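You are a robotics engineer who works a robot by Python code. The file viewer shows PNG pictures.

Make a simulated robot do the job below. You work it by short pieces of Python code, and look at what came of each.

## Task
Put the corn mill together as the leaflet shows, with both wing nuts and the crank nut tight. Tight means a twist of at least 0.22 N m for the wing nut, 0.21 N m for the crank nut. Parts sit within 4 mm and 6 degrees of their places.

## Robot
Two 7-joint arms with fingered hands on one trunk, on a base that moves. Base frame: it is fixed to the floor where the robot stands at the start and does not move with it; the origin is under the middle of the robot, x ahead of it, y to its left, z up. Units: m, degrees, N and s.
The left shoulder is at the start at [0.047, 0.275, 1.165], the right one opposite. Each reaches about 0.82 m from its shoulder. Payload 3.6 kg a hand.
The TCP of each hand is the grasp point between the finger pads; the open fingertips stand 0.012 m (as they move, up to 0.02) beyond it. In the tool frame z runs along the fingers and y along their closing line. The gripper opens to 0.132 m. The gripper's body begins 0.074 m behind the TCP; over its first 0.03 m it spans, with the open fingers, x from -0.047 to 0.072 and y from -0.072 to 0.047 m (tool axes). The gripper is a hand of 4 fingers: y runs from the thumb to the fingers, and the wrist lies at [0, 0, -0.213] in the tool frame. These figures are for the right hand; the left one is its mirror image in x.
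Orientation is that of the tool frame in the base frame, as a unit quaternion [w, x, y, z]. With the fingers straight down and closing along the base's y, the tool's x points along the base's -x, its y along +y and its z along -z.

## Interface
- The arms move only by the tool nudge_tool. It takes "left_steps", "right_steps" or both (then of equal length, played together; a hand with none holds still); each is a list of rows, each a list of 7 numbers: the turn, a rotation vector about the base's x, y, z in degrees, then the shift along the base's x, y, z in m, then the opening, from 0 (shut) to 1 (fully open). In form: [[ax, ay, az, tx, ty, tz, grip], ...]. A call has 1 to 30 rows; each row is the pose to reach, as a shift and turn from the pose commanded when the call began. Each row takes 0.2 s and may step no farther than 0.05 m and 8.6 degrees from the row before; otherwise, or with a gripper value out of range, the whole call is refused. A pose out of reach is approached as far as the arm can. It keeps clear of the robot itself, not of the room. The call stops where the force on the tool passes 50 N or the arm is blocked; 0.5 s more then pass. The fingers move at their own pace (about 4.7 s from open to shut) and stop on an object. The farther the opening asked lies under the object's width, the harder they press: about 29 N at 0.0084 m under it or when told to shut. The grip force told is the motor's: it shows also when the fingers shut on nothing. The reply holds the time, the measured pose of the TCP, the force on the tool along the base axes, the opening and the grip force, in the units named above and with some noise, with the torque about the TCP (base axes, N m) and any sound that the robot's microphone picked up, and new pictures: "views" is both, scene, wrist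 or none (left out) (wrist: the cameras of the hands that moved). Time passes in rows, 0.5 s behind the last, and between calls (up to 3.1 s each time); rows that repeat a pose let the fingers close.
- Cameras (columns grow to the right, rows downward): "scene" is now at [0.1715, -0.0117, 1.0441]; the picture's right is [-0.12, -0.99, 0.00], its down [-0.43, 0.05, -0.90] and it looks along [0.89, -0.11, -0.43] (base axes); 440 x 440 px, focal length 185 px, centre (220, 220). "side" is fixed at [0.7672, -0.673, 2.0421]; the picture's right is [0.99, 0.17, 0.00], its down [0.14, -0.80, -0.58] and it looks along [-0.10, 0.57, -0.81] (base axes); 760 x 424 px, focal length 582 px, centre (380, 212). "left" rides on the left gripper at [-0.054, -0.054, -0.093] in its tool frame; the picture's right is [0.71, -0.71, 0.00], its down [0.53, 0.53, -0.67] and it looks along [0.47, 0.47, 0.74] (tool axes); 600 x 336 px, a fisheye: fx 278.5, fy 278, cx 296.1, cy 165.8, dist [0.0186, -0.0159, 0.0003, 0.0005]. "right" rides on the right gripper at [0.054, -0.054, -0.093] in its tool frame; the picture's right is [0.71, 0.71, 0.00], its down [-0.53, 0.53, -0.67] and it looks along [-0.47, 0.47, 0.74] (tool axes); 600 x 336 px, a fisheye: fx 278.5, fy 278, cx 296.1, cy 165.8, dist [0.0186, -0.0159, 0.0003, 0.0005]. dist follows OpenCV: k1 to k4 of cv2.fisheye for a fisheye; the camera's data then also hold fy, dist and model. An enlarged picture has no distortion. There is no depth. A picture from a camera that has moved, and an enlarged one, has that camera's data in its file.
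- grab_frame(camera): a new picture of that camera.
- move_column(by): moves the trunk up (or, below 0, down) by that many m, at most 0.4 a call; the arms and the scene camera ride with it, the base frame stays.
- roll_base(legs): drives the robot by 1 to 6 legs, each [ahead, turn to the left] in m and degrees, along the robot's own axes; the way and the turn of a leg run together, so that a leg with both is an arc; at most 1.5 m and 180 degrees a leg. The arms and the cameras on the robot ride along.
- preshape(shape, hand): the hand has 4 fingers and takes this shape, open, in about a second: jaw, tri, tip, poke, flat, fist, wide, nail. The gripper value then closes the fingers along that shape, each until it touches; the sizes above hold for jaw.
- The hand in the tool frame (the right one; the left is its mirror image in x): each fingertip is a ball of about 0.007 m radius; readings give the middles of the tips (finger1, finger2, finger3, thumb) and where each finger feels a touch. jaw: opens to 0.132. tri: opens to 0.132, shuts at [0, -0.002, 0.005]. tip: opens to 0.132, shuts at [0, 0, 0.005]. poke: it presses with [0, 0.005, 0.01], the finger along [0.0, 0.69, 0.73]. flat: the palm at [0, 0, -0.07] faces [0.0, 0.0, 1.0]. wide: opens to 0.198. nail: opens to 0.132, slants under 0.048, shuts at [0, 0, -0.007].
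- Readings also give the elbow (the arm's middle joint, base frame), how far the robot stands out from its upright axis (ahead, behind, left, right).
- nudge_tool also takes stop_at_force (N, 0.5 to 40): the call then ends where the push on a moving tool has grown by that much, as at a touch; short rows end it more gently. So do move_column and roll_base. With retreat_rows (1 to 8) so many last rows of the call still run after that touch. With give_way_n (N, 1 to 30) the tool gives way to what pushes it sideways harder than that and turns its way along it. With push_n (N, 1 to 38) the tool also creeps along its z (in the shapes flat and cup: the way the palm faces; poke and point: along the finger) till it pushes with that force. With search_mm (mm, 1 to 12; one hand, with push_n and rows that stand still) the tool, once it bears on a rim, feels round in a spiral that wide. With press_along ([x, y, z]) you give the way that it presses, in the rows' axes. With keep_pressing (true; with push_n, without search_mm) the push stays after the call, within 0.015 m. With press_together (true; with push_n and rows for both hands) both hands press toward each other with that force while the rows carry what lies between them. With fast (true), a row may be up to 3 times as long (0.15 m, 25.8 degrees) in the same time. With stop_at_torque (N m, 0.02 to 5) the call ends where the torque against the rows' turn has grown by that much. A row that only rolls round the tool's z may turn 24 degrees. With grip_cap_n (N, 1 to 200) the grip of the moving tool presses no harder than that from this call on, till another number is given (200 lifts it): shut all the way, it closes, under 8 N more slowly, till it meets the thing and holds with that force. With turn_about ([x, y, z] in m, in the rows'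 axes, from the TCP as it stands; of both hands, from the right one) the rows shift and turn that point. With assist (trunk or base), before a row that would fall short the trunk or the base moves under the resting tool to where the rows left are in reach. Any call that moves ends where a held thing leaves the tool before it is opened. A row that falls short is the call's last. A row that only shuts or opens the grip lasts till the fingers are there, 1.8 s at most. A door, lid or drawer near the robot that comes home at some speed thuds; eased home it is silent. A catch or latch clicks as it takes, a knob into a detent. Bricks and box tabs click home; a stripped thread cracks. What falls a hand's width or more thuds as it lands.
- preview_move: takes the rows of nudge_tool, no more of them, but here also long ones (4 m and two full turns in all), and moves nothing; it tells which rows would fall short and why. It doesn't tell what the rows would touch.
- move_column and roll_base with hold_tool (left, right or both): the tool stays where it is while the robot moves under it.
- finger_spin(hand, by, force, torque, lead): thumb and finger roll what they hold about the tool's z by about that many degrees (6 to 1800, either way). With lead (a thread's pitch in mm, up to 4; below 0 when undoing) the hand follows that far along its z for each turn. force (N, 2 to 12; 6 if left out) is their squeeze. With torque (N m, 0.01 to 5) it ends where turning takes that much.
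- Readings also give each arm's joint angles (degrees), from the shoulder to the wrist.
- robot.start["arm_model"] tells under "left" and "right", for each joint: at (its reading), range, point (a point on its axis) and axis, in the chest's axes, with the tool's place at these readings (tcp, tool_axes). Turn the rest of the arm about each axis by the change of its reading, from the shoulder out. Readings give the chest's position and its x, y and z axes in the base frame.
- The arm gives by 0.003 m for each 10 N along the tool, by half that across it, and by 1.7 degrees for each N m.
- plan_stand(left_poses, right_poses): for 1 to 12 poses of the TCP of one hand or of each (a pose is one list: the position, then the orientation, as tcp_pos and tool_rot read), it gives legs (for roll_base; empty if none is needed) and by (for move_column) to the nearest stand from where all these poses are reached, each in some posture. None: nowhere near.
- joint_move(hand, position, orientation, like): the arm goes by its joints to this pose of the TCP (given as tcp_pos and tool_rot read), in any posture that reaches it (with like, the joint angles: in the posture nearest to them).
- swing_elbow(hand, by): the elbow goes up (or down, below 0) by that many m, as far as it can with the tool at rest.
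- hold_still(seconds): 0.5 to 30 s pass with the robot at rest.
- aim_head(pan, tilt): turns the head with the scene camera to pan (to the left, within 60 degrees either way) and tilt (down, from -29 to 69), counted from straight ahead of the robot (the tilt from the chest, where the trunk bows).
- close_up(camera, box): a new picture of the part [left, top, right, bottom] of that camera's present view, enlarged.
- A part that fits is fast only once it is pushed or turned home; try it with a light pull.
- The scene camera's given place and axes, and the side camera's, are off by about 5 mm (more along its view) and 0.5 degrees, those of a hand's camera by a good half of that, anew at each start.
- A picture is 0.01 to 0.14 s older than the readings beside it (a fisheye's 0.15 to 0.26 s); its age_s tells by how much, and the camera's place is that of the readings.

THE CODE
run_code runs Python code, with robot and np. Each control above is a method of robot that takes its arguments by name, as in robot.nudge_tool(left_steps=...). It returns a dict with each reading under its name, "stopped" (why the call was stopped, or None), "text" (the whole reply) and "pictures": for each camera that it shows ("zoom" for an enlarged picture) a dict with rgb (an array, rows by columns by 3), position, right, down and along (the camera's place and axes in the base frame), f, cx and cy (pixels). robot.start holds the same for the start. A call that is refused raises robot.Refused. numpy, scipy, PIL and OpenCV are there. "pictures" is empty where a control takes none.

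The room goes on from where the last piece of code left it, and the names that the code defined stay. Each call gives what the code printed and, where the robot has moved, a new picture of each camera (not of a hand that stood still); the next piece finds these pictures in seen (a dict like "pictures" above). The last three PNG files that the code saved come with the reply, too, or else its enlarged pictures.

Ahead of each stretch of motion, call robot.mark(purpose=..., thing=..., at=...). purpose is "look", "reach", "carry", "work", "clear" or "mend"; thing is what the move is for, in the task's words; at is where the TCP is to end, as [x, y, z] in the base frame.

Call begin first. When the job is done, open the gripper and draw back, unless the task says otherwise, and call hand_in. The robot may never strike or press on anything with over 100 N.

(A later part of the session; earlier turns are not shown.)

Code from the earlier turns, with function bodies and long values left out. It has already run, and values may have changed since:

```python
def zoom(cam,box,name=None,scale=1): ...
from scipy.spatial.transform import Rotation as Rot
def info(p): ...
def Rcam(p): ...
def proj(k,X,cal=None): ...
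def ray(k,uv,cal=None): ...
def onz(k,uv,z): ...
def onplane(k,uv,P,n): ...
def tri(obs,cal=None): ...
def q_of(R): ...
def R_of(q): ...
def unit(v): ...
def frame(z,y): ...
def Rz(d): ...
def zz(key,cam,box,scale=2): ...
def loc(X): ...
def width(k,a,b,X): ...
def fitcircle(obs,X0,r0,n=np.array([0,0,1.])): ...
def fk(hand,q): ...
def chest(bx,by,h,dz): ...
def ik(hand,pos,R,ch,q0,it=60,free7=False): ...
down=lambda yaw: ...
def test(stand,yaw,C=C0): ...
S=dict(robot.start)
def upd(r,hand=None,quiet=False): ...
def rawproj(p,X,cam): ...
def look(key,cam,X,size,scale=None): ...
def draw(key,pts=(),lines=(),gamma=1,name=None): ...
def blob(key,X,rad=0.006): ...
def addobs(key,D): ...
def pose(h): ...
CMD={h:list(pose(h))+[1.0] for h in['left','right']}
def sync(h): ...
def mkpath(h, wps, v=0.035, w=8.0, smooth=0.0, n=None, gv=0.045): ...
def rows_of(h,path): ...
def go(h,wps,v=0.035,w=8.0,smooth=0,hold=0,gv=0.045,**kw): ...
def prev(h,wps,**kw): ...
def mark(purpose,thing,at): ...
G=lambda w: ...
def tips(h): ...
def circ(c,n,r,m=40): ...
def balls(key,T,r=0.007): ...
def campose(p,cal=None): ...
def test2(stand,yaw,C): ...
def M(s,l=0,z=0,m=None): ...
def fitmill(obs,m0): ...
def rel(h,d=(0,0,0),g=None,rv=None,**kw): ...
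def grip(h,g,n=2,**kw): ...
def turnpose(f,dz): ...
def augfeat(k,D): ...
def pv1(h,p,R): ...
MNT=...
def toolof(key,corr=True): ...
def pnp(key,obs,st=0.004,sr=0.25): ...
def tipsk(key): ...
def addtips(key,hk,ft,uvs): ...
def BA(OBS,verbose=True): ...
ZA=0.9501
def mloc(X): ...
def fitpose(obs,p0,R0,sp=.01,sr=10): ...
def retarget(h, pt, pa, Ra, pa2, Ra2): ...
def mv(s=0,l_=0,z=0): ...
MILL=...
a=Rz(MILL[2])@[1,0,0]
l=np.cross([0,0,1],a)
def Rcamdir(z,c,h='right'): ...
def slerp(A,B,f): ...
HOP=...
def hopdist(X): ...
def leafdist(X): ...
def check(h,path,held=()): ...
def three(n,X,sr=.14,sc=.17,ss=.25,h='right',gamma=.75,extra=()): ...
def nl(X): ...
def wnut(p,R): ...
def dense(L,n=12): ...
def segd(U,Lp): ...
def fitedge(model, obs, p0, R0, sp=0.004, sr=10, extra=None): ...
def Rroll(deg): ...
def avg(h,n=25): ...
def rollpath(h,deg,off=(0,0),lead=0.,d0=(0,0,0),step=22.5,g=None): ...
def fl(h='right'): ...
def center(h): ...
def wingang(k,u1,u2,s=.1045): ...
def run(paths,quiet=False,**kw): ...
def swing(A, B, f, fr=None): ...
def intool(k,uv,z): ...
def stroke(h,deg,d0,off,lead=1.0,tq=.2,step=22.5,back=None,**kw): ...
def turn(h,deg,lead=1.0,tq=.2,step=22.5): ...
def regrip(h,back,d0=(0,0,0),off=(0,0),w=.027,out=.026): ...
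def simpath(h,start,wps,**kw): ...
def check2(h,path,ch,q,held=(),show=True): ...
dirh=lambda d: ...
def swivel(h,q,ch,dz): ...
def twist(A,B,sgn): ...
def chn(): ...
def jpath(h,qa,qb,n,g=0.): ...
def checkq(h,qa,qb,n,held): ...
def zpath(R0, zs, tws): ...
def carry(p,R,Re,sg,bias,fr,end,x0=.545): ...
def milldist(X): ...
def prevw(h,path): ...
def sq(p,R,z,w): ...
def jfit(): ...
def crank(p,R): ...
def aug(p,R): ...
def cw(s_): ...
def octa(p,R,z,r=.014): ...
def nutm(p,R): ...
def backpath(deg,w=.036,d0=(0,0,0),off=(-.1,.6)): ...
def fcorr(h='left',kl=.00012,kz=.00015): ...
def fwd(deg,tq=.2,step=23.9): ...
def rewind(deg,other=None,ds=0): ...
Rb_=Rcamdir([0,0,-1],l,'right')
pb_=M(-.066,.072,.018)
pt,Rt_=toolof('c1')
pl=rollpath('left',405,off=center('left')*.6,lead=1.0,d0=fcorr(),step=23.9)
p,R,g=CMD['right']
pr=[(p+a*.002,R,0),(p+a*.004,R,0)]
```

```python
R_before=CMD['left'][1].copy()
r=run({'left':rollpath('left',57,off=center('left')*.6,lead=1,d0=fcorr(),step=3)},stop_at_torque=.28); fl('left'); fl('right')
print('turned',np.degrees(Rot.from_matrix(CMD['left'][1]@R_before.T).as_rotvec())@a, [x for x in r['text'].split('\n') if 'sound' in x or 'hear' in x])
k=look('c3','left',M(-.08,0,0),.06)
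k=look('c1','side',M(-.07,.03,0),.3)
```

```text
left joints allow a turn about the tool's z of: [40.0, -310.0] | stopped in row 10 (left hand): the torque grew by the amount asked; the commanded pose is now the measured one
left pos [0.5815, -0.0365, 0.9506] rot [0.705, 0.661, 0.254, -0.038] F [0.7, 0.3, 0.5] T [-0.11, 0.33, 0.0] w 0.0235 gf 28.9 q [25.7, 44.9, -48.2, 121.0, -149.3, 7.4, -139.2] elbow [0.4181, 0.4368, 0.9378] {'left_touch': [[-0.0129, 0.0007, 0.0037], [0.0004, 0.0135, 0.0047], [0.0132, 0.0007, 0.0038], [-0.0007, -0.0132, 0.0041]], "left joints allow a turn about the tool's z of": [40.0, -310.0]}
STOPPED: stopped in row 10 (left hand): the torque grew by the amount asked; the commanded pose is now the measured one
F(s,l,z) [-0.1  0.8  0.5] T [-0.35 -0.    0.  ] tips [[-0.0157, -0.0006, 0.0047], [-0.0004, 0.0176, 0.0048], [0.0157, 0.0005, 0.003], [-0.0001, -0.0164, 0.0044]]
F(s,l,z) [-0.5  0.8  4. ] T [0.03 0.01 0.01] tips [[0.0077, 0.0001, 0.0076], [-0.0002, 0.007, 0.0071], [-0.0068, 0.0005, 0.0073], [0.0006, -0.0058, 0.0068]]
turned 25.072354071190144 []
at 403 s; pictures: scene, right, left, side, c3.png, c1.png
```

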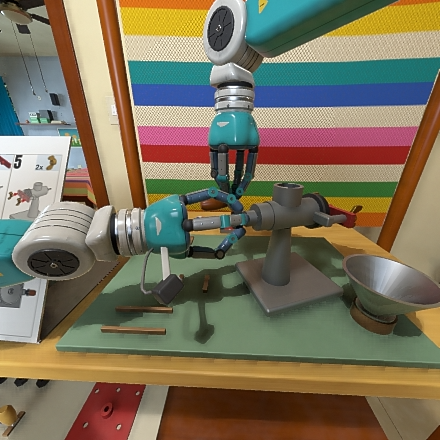

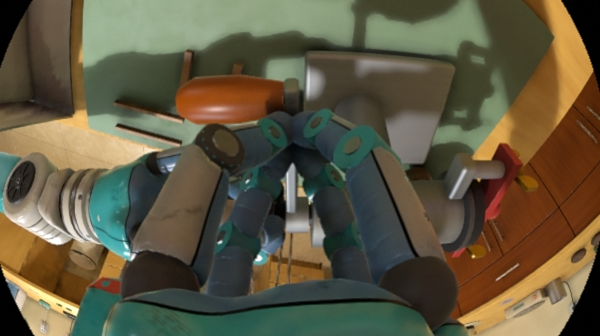

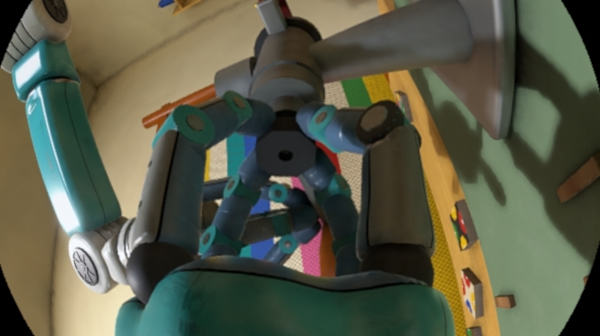

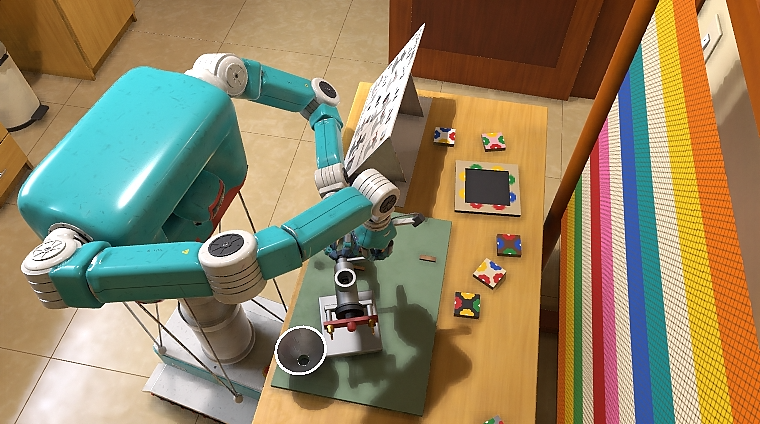

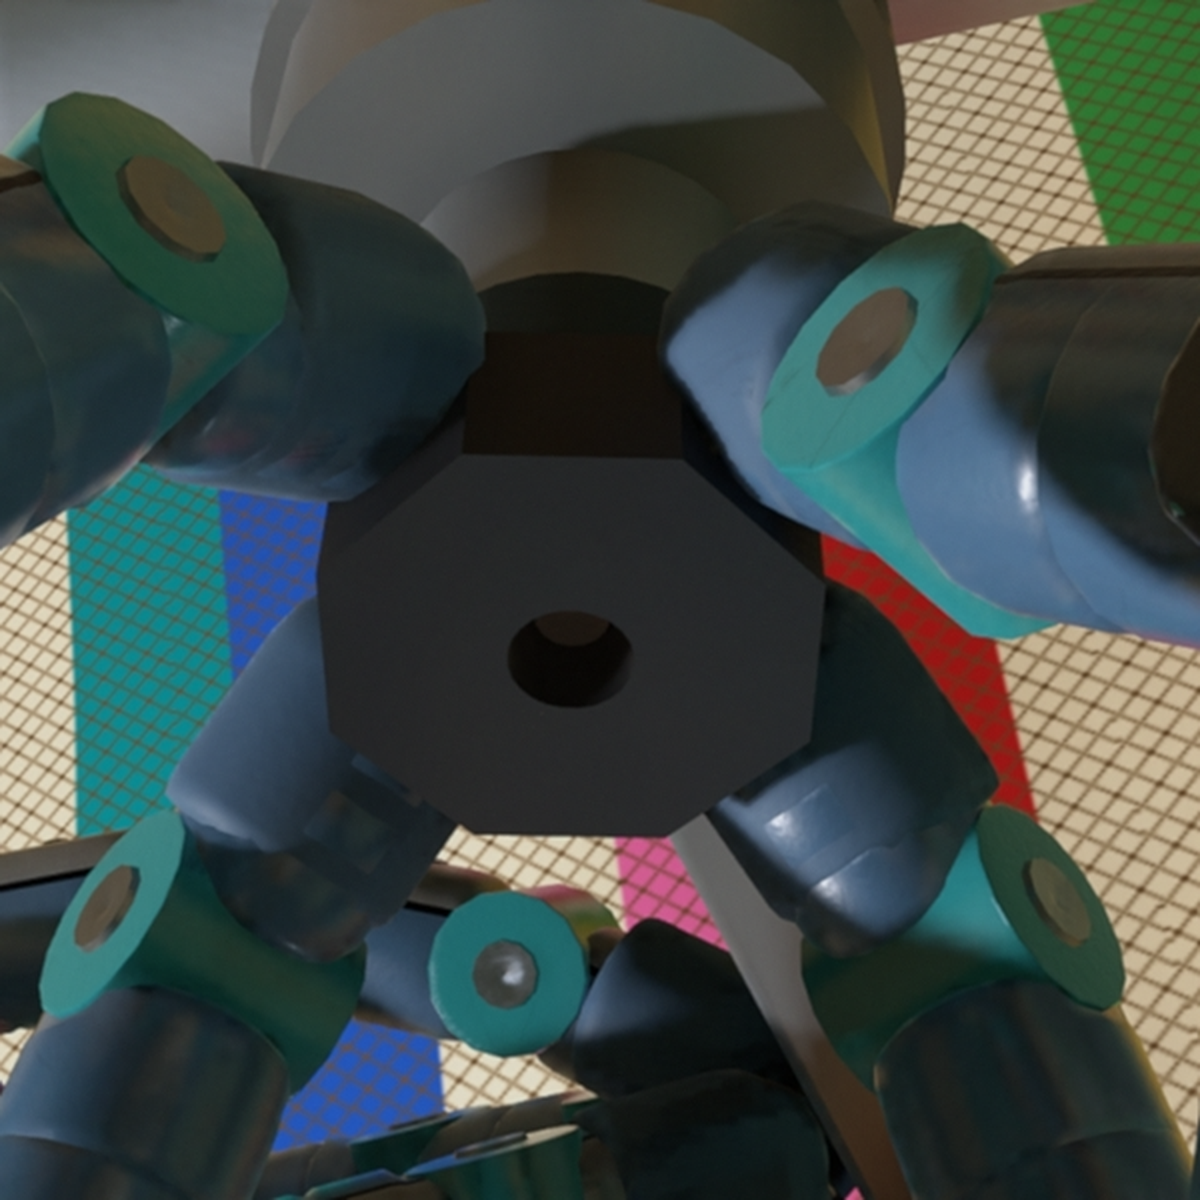

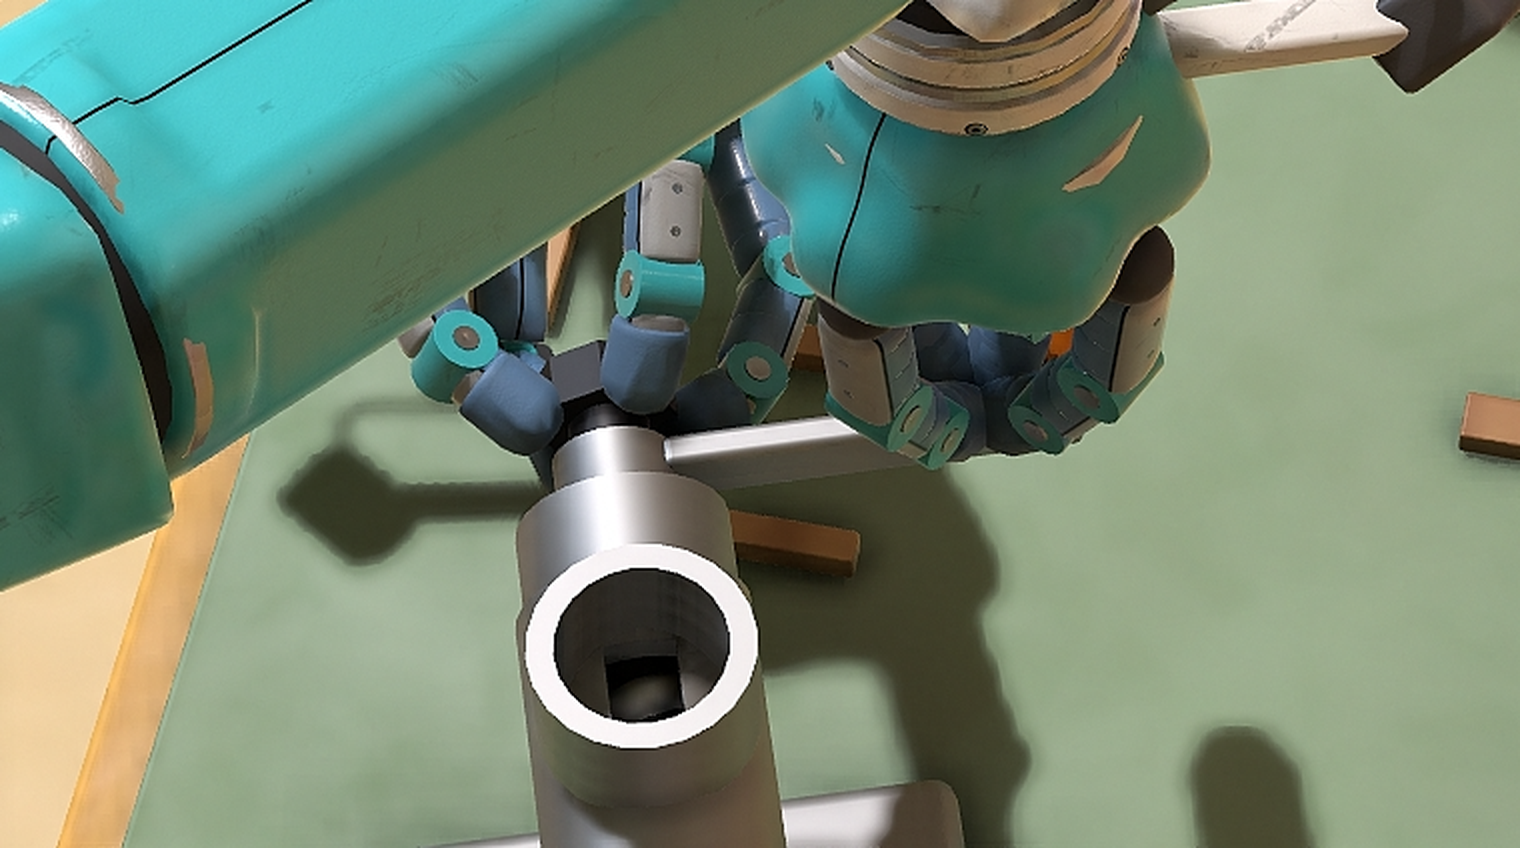

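```python
k=look('c1','right',M(-.066,0,0),.05)
pl=rollpath('left',-96,off=center('left')*.6,step=10)
p,R,g=CMD['right']
pr=mkpath('right',[(M(-.058,.068,.07),Rb_,G(.02)),(M(-.008,0,.085),Rb_,G(.058))],smooth=1,n=10)
check2('right',pr,chn(),np.array(S['right_joint angles']))
mark('work','crank',CMD['left'][0])
r=run({'left':pl,'right':pr}); fl('left')
k=look('c2','scene',M(-.03,0,-.02),.3)
k=look('c3','side',M(0,0,-.1),.5)
```

```text
10 rows err 0.0002 {('hand', 'mill'): (0.026, 0)} 
   q end [110.  30. -87.  81. -68.  83.  -3.] min [107.  10. -89.  54. -69.  83. -12.] max [110.  30. -87.  81. -68.  86.  -3.] elbow [ 0.44 -0.34  1.27]
left joints allow a turn about the tool's z of: [140.0, -210.0] | right joints allow a turn about the tool's z of: [210.0, -170.0]
left pos [0.5813, -0.0367, 0.9512] rot [0.445, 0.258, 0.66, -0.547] F [-1.6, 0.3, 2.3] T [-0.03, -0.01, -0.01] w 0.0235 gf 29.1 q [14.0, 30.8, -31.7, 120.6, -111.9, 24.0, -91.3] elbow [0.3599, 0.3932, 0.8758] {'left_touch': [[-0.0128, -0.0001, 0.0034], [0.0001, 0.0136, 0.0042], [0.0133, -0.0002, 0.004], [0.0003, -0.0131, 0.0034]], "left joints allow a turn about the tool's z of": [140.0, -210.0]}
right pos [0.6044, -0.1042, 1.0374] rot [0.0, 0.973, -0.231, 0.001] F [-1.0, 0.1, -0.7] T [0.04, 0.0, -0.01] w 0.0577 gf 0.0 q [110.0, 30.3, -86.3, 81.8, -67.9, 83.8, -2.9] elbow [0.437, -0.3366, 1.2724] {"right joints allow a turn about the tool's z of": [210.0, -170.0]}
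F(s,l,z) [-0.8 -1.4  2.3] T [ 0.   -0.03 -0.01] tips [[-0.0167, -0.0002, 0.0035], [-0.0004, 0.0176, 0.0048], [0.0157, 0.0005, 0.003], [-0.0001, -0.0164, 0.0044]]
at 406 s; pictures: scene, right, left, side, c1.png, c2.png, c3.png
```

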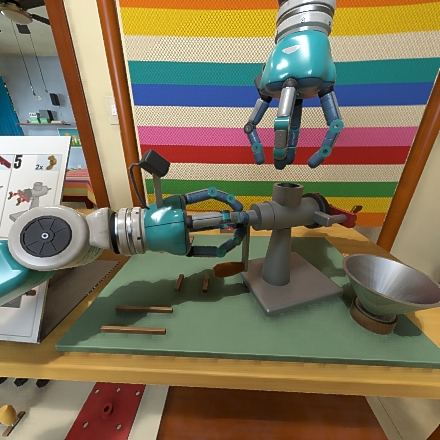

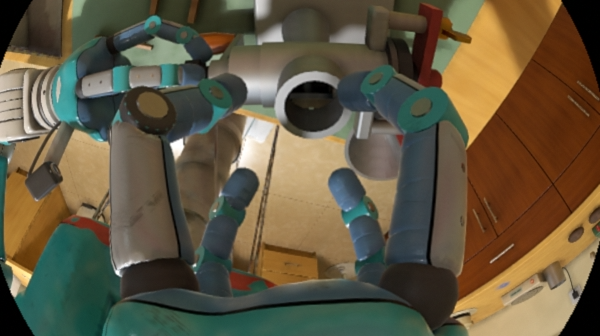

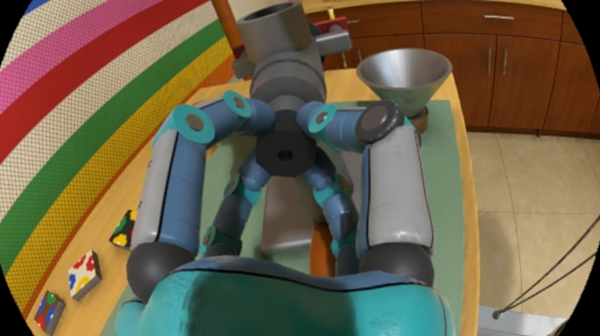

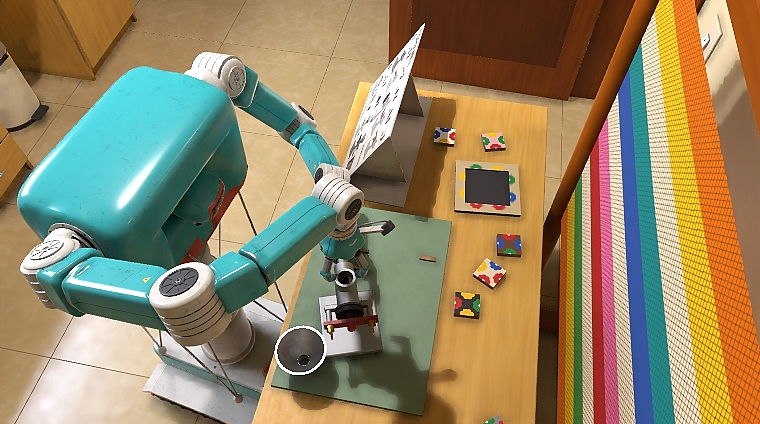

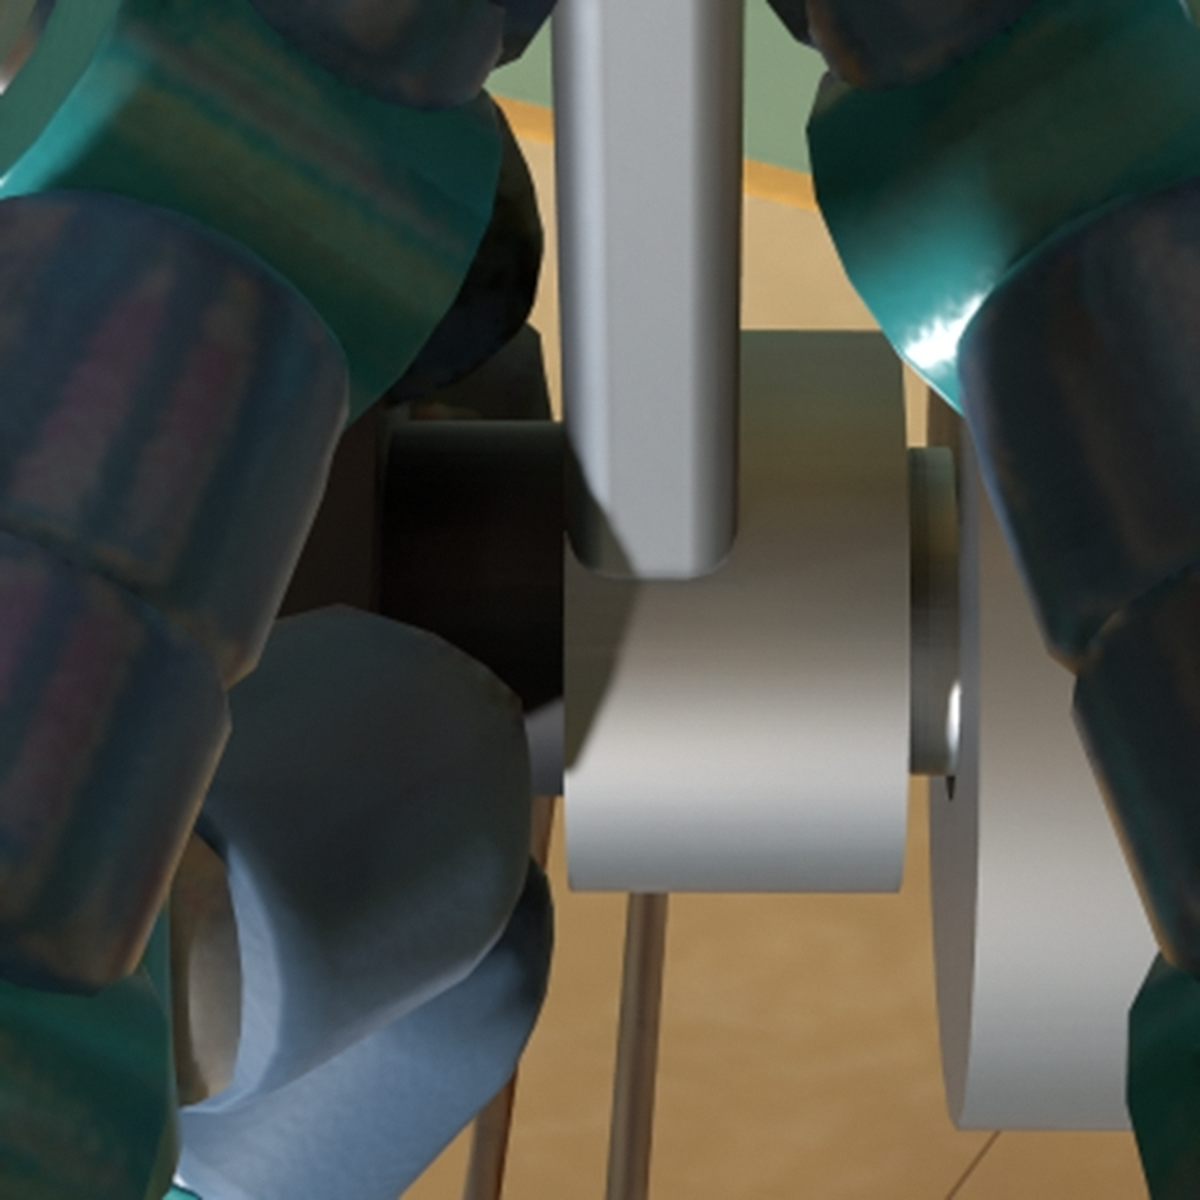

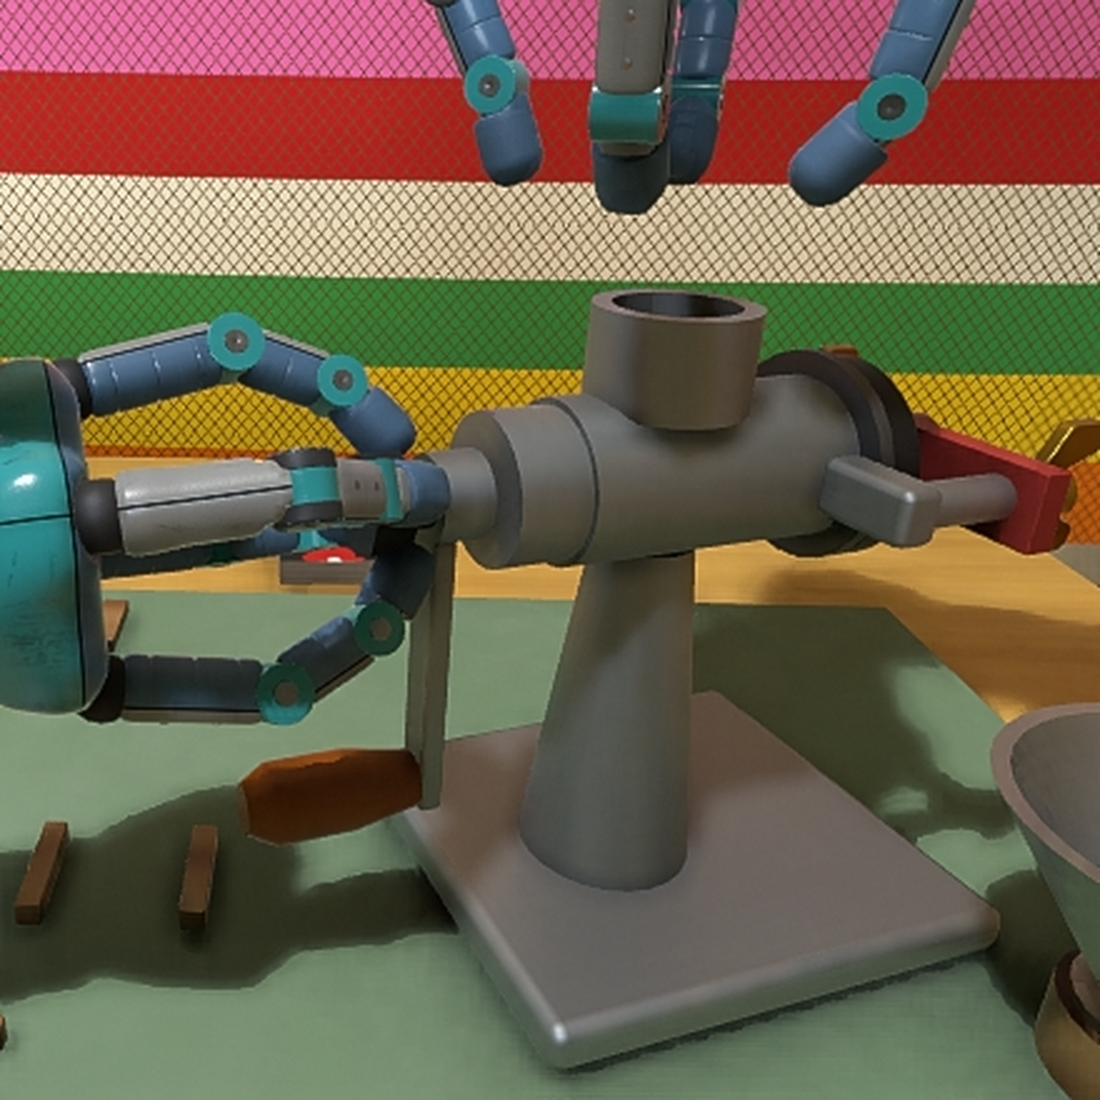

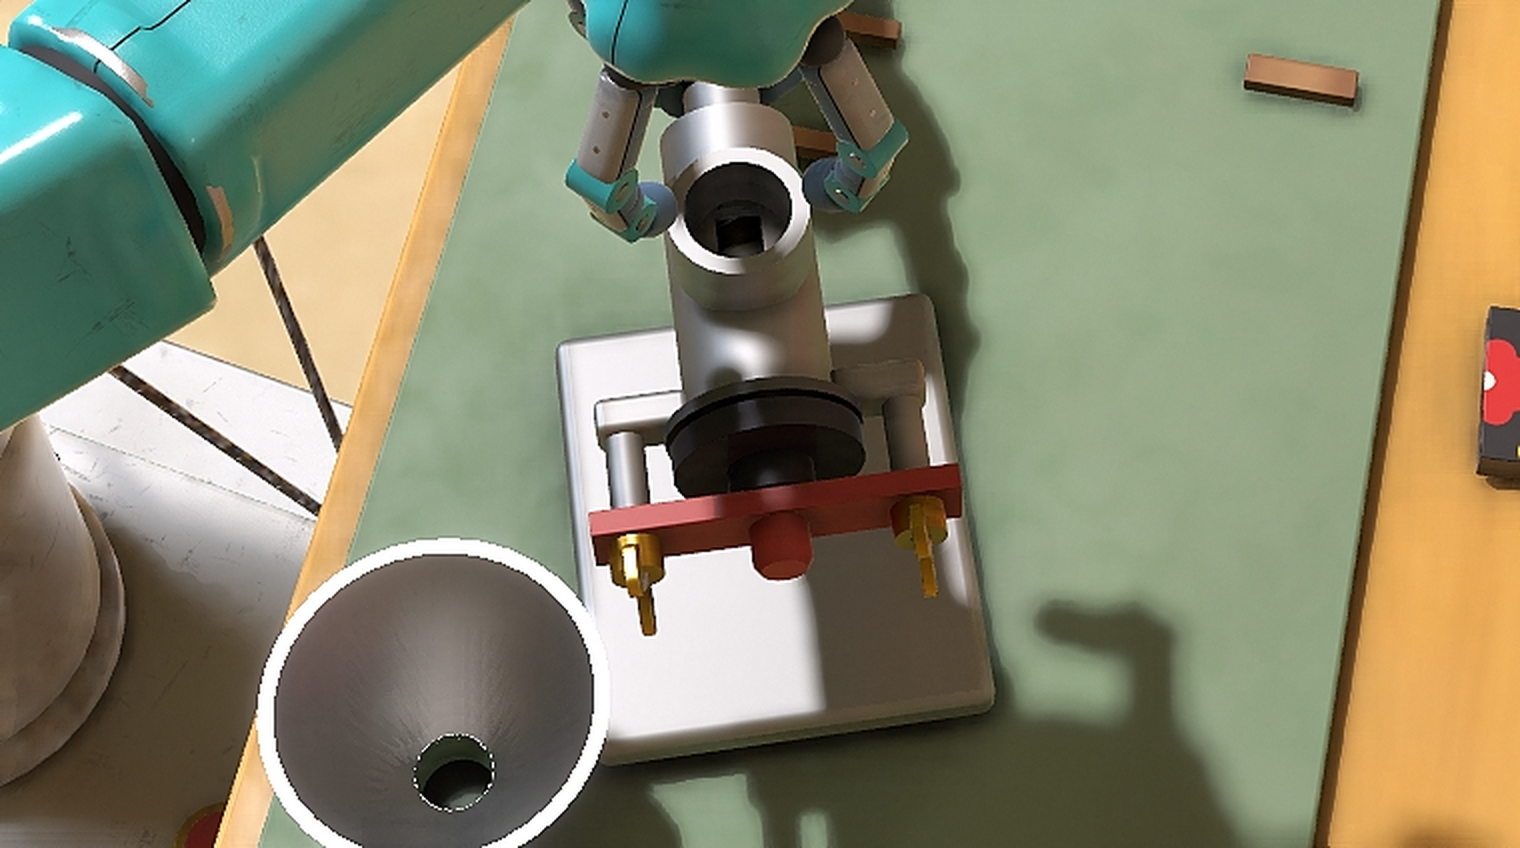

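```python
print('ear',mloc(onz('c3',(597,402),ZA+.007)),mloc(onz('c3',(915,360),ZA+.007)))
B=[onz('c3',u,.822) for u in[(558,341),(930,293),(995,692),(605,745)]]; print('base',[mloc(b) for b in B])
print('sticks',[onz('c2',u,.8095).round(3) for u in[(195,927),(205,845),(28,922)]])
for t in np.linspace(0,1,6):
    m=np.array(MILL)*(1-t)+np.array([.587,-.098,2.8])*t
    print(round(t,1),[np.round(M(*(mloc(b)/1000),m=m)[:2],3).tolist() for b in B],'hop',round(min(np.linalg.norm(M(*(mloc(b)/1000),m=m)[:2]-np.array(HOP[:2])) for b in B),3))
p,R,_=CMD['left']
zs=[R[:,2],[.27,-.92,-.25],[.12,-.67,-.72],[0,-.1,-1]]; Rl=zpath(R,zs,[0,5,30,70])
wp=[(p-a*.026,R,G(.042)),(np.array([.508,.185,1.015])+Rl[1][:,2]*.213,Rl[1],None),(np.array([.515,.16,1.11])+Rl[2][:,2]*.213,Rl[2],None),(np.array([.52,.14,1.19])+Rl[3][:,2]*.213,Rl[3],None)]
PL=[(p,R,G(.04))]+simpath('left',(p,R,G(.04)),wp,v=.03,smooth=1)
check2('left',PL,chn(),np.array(S['left_joint angles'])); prevw('left',PL); print([mloc(x[0]).tolist() for x in PL],PL[-1][0], PL[-1][0]+PL[-1][1]@MNT['left'][0])
```

```text
ear [ 37.6 -48.6   7. ] [37.9 47.9  7. ]
base [array([ -55.1,  -63.2, -128.1]), array([ -54.5,   64.9, -128.1]), array([  91.5,   65.1, -128.1]), array([  90.7,  -61.2, -128.1])]
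sticks [array([0.583, 0.015, 0.81 ]), array([0.621, 0.014, 0.81 ]), array([0.585, 0.066, 0.81 ])]
0.0 [[0.53, -0.08], [0.652, -0.041], [0.697, -0.18], [0.577, -0.218]] hop 0.048
0.2 [[0.52, -0.098], [0.628, -0.029], [0.707, -0.151], [0.601, -0.219]] hop 0.07
0.4 [[0.516, -0.117], [0.602, -0.022], [0.71, -0.12], [0.625, -0.213]] hop 0.095
0.6 [[0.517, -0.135], [0.576, -0.021], [0.706, -0.088], [0.648, -0.2]] hop 0.105
0.8 [[0.524, -0.151], [0.551, -0.026], [0.694, -0.057], [0.667, -0.18]] hop 0.089
1.0 [[0.535, -0.164], [0.529, -0.036], [0.675, -0.029], [0.681, -0.155]] hop 0.075
16 rows err 0.0001 {('hand', 'mill'): (-0.007, 0), ('wrist', 'leaf'): (0.02, 1), ('arm', 'leaf'): (0.034, 0)} 
   q end [  63.   55.  -44.  132.  -89.  102. -109.] min [  12.   31.  -44.  120. -122.   23. -109.] max [ 63.  55. -27. 134. -89. 102. -76.] elbow [0.53 0.42 1.1 ]
    every row is in reach
[[-80.6, -0.6, 1.0], [-100.3, -1.8, 2.7], [-107.6, -4.6, 6.5], [-110.3, -8.1, 9.6], [-115.7, -11.1, 9.8], [-122.5, -14.0, 8.7], [-129.3, -16.9, 7.5], [-136.0, -19.9, 6.3], [-144.7, -21.7, 6.2], [-157.5, -21.2, 8.3], [-172.4, -19.5, 11.5], [-187.4, -17.8, 14.8], [-202.3, -16.1, 18.1], [-217.3, -14.3, 21.4], [-232.3, -12.6, 24.7], [-247.3, -10.9, 28.0]] [0.52   0.1188 0.9781] [0.4475 0.1041 1.073 ]
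at 406 s; pictures: scene, side
```

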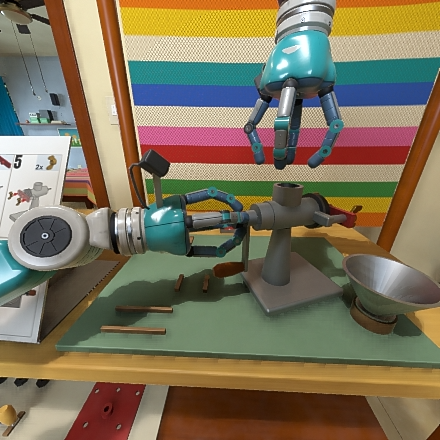

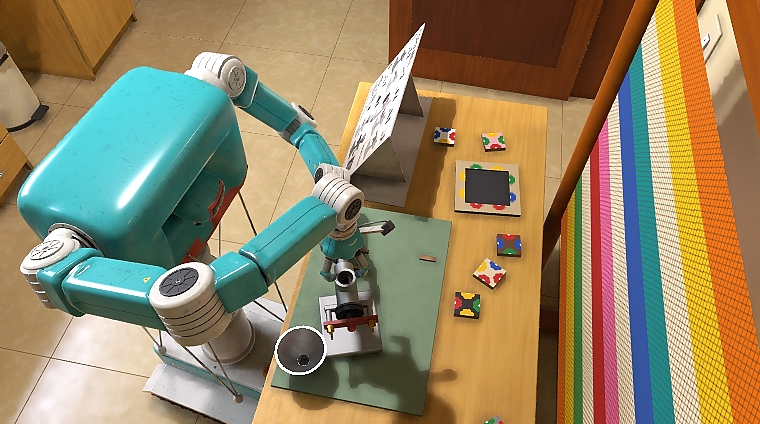

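```python
print(mloc(onz('c3',(741.5,196),1.031)), mloc(tri({'c3':(655,208),'c2':(822,172)})[0]), S['right_fingertips'])
pr=mkpath('right',[(M(-.012,0,.07),Rb_,G(.084)),(M(-.012,0,.036),Rb_,G(.084))],n=8)
mark('clear','crank nut',PL[-1][0])
r=run({'left':PL,'right':[tuple(CMD['right'])]*2+pr})
k=look('c2','scene',M(-.02,0,0),.24)
k=look('c3','side',M(0,0,0),.26)
k=look('c1','right',M(0,0,0),.16)
```

```text
[15.4  1.  80.9] [ 15.2 -24.2  80.2] [[0.0361, 0.0, 0.006], [0.0006, 0.0359, 0.0049], [-0.0349, -0.0005, 0.0061], [-0.0001, -0.0365, 0.0048]]
left joints allow a turn about the tool's z of: [60.0, -280.0] | right joints allow a turn about the tool's z of: [210.0, -170.0]
left pos [0.5209, 0.1205, 0.9783] rot [0.041, 0.854, 0.518, -0.027] F [0.9, 1.4, -0.1] T [0.0, 0.02, 0.0] w 0.0408 gf 0.1 q [64.8, 56.5, -46.3, 132.2, -88.1, 99.9, -110.1] elbow [0.5281, 0.4212, 1.1136] {"left joints allow a turn about the tool's z of": [60.0, -280.0]}
right pos [0.6008, -0.1021, 0.9892] rot [0.001, 0.973, -0.232, 0.0] F [-0.6, -0.3, -0.9] T [-0.01, 0.01, 0.0] w 0.0831 gf 0.1 q [105.8, 29.0, -88.8, 84.3, -71.8, 78.9, -0.7] elbow [0.443, -0.3416, 1.2495] {"right joints allow a turn about the tool's z of": [210.0, -170.0]}
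at 410 s; pictures: scene, right, left, side, c2.png, c3.png, c1.png
```

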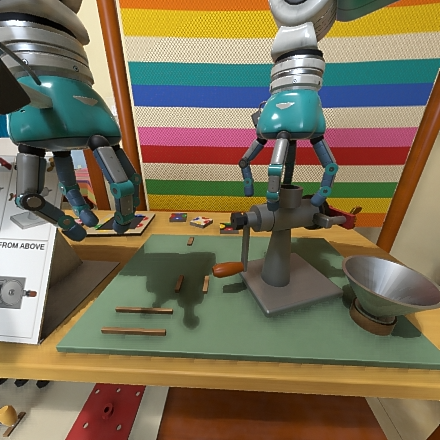

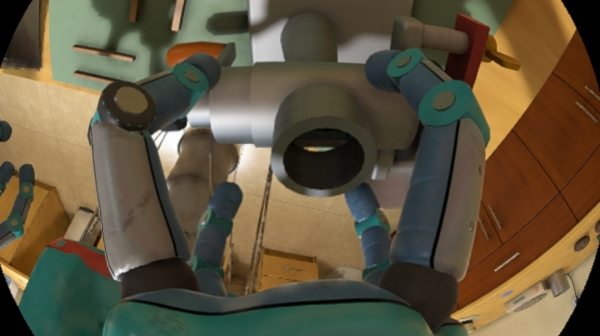

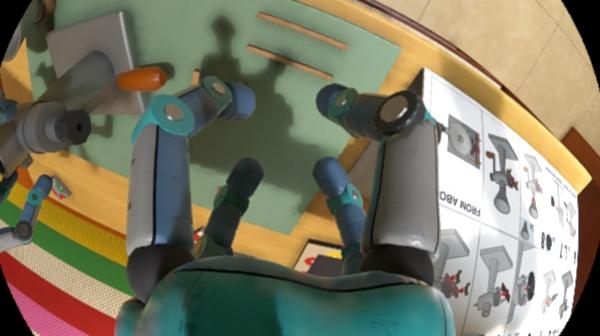

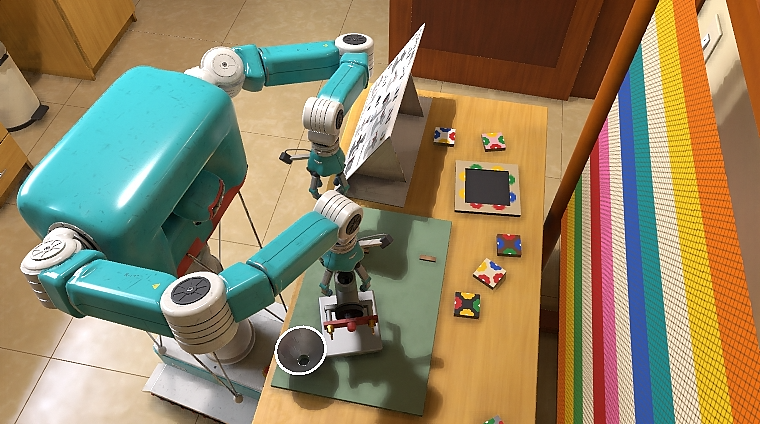

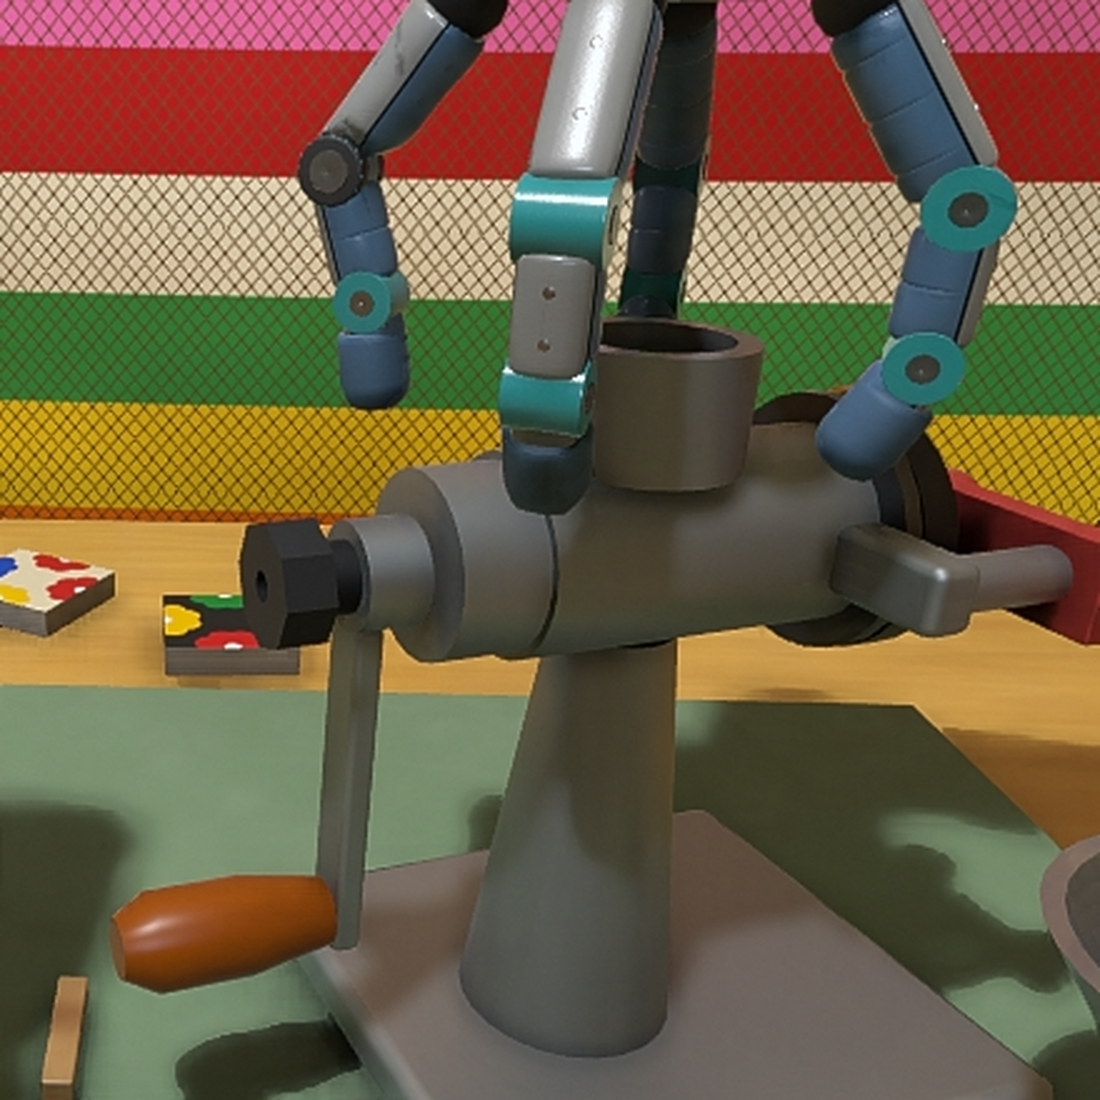

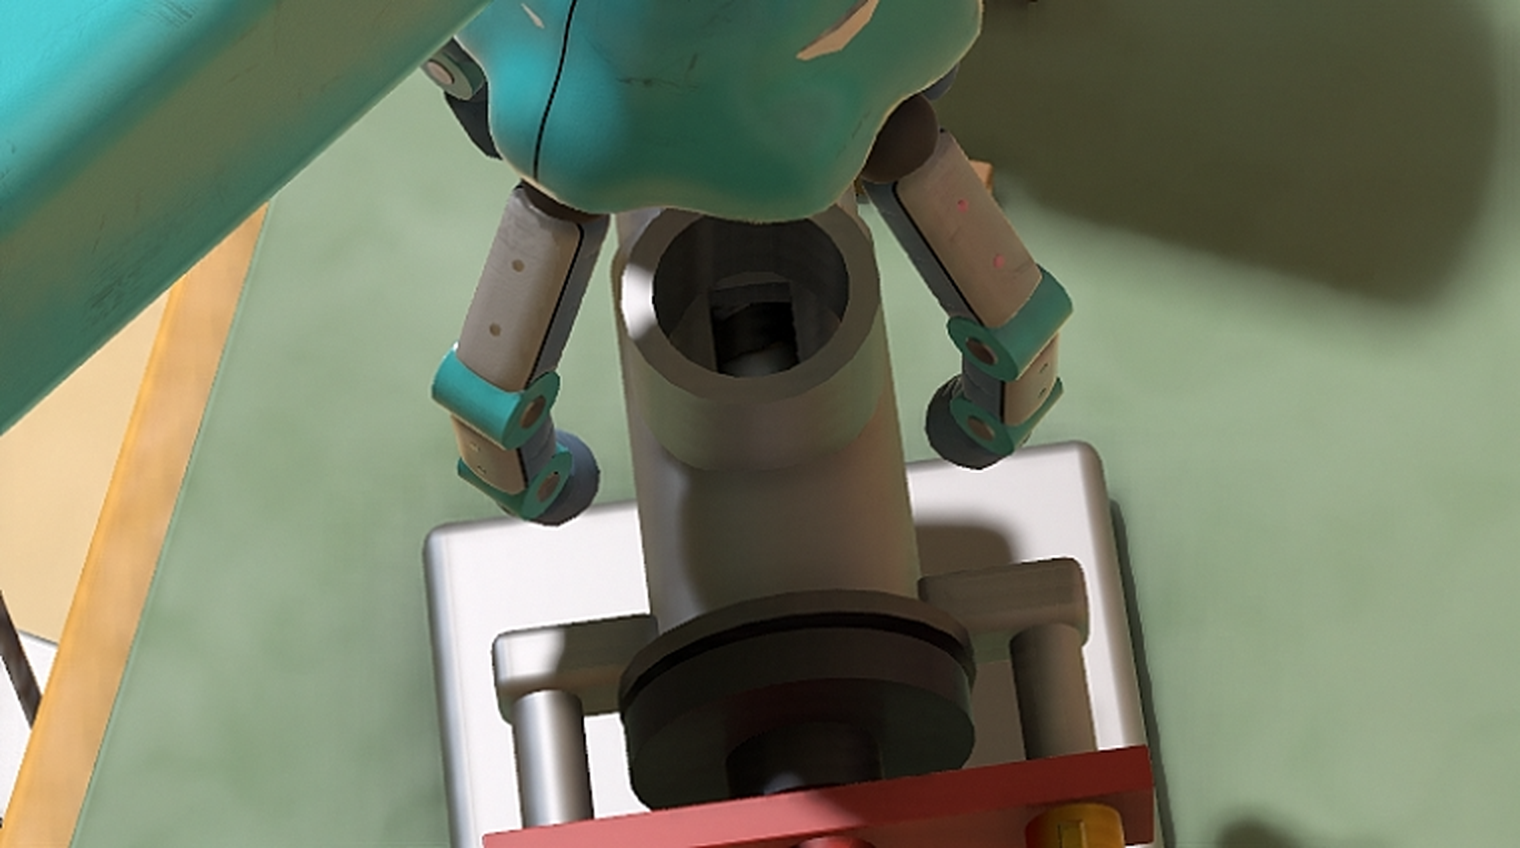

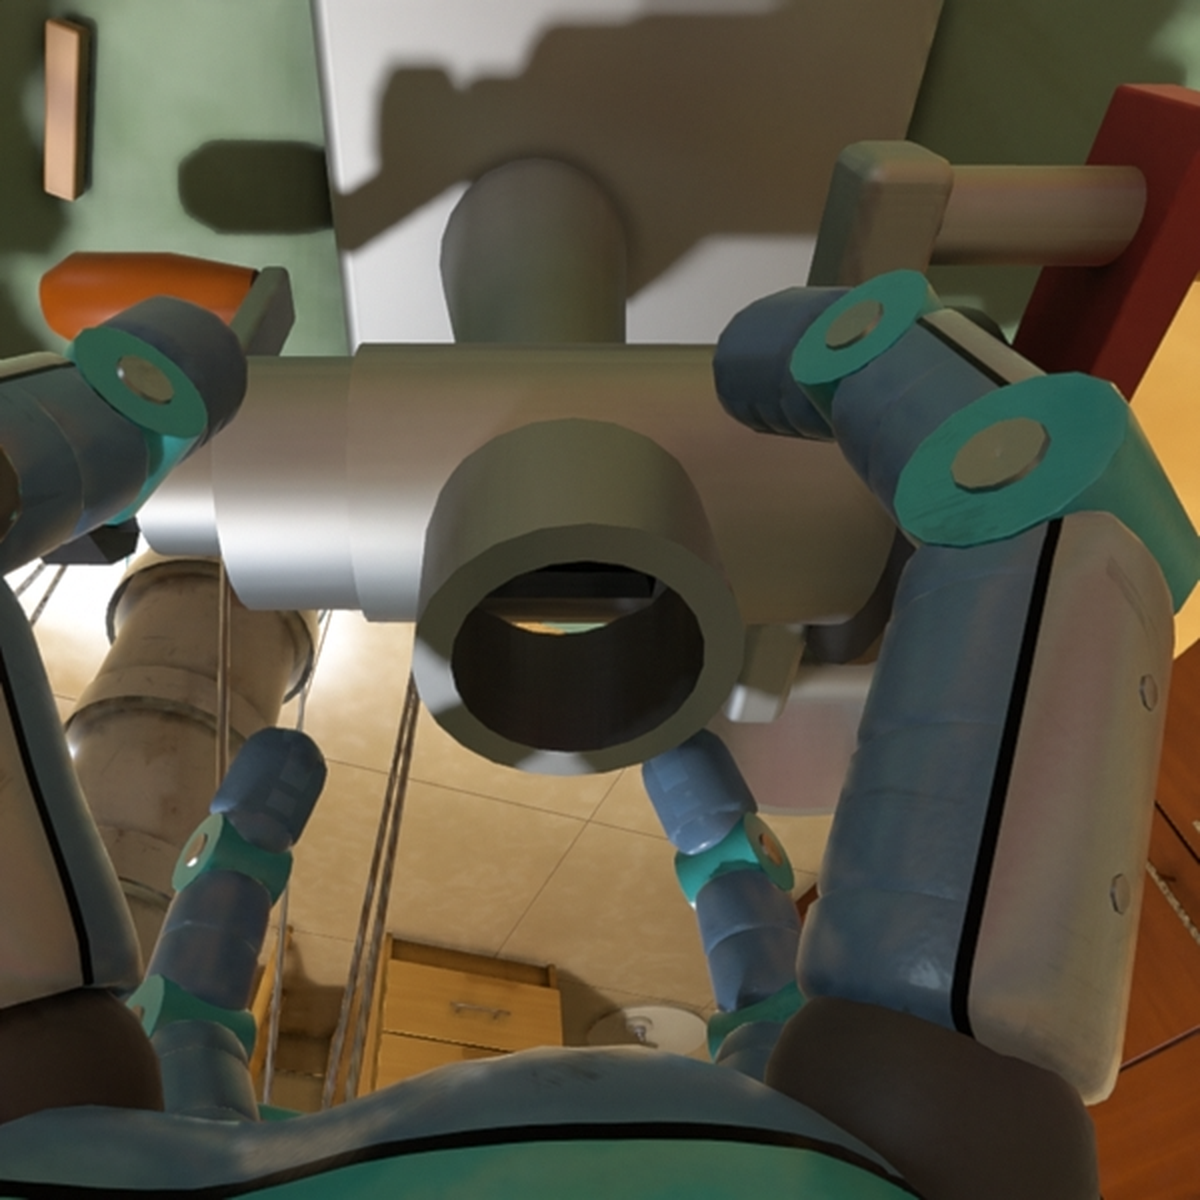

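```python
print(mloc(tri({'c3':(558,478),'c2':(858,441)})[0]),mloc(onz('c3',(968,420),.982)),mloc(onz('c3',(535,518),.996)),mloc(onz('c3',(1003,456),.996)))
p,R,g=CMD['right']; tgt=M(-.012,-.0005,-.013)
mark('reach','corn mill',tgt)
path=[(M(-.012,-.0005,z),R,G(w)) for z,w in((.028,.083),(.02,.081),(.012,.079),(.005,.077),(-.001,.073),(-.007,.069),(-.013,.065))]
r=run({'right':path},stop_at_force=6); fl('right')
k=look('c2','scene',M(-.02,0,0),.24)
k=look('c3','side',M(0,0,0),.26)
```

```text
[ 22.6 -35.4  31. ] [22.3 33.3 31.9] [ 37.  -39.5  45.9] [37.1 37.4 45.9]
right joints allow a turn about the tool's z of: [200.0, -170.0]
right pos [0.6029, -0.1018, 0.941] rot [0.001, 0.973, -0.232, 0.0] F [-0.6, -0.2, -0.3] T [0.01, 0.0, 0.02] w 0.0638 gf 0.0 q [101.8, 26.8, -91.3, 84.2, -75.7, 74.9, 0.2] elbow [0.4528, -0.3408, 1.2244] {"right joints allow a turn about the tool's z of": [200.0, -170.0]}
F(s,l,z) [ 0.  -0.6 -0.3] T [0.   0.01 0.02] tips [[0.0395, 0.0, 0.0048], [0.0, 0.0377, 0.0052], [-0.0381, 0.0011, 0.0062], [0.0, -0.0395, 0.0043]]
at 413 s; pictures: scene, right, side, c2.png, c3.png
```

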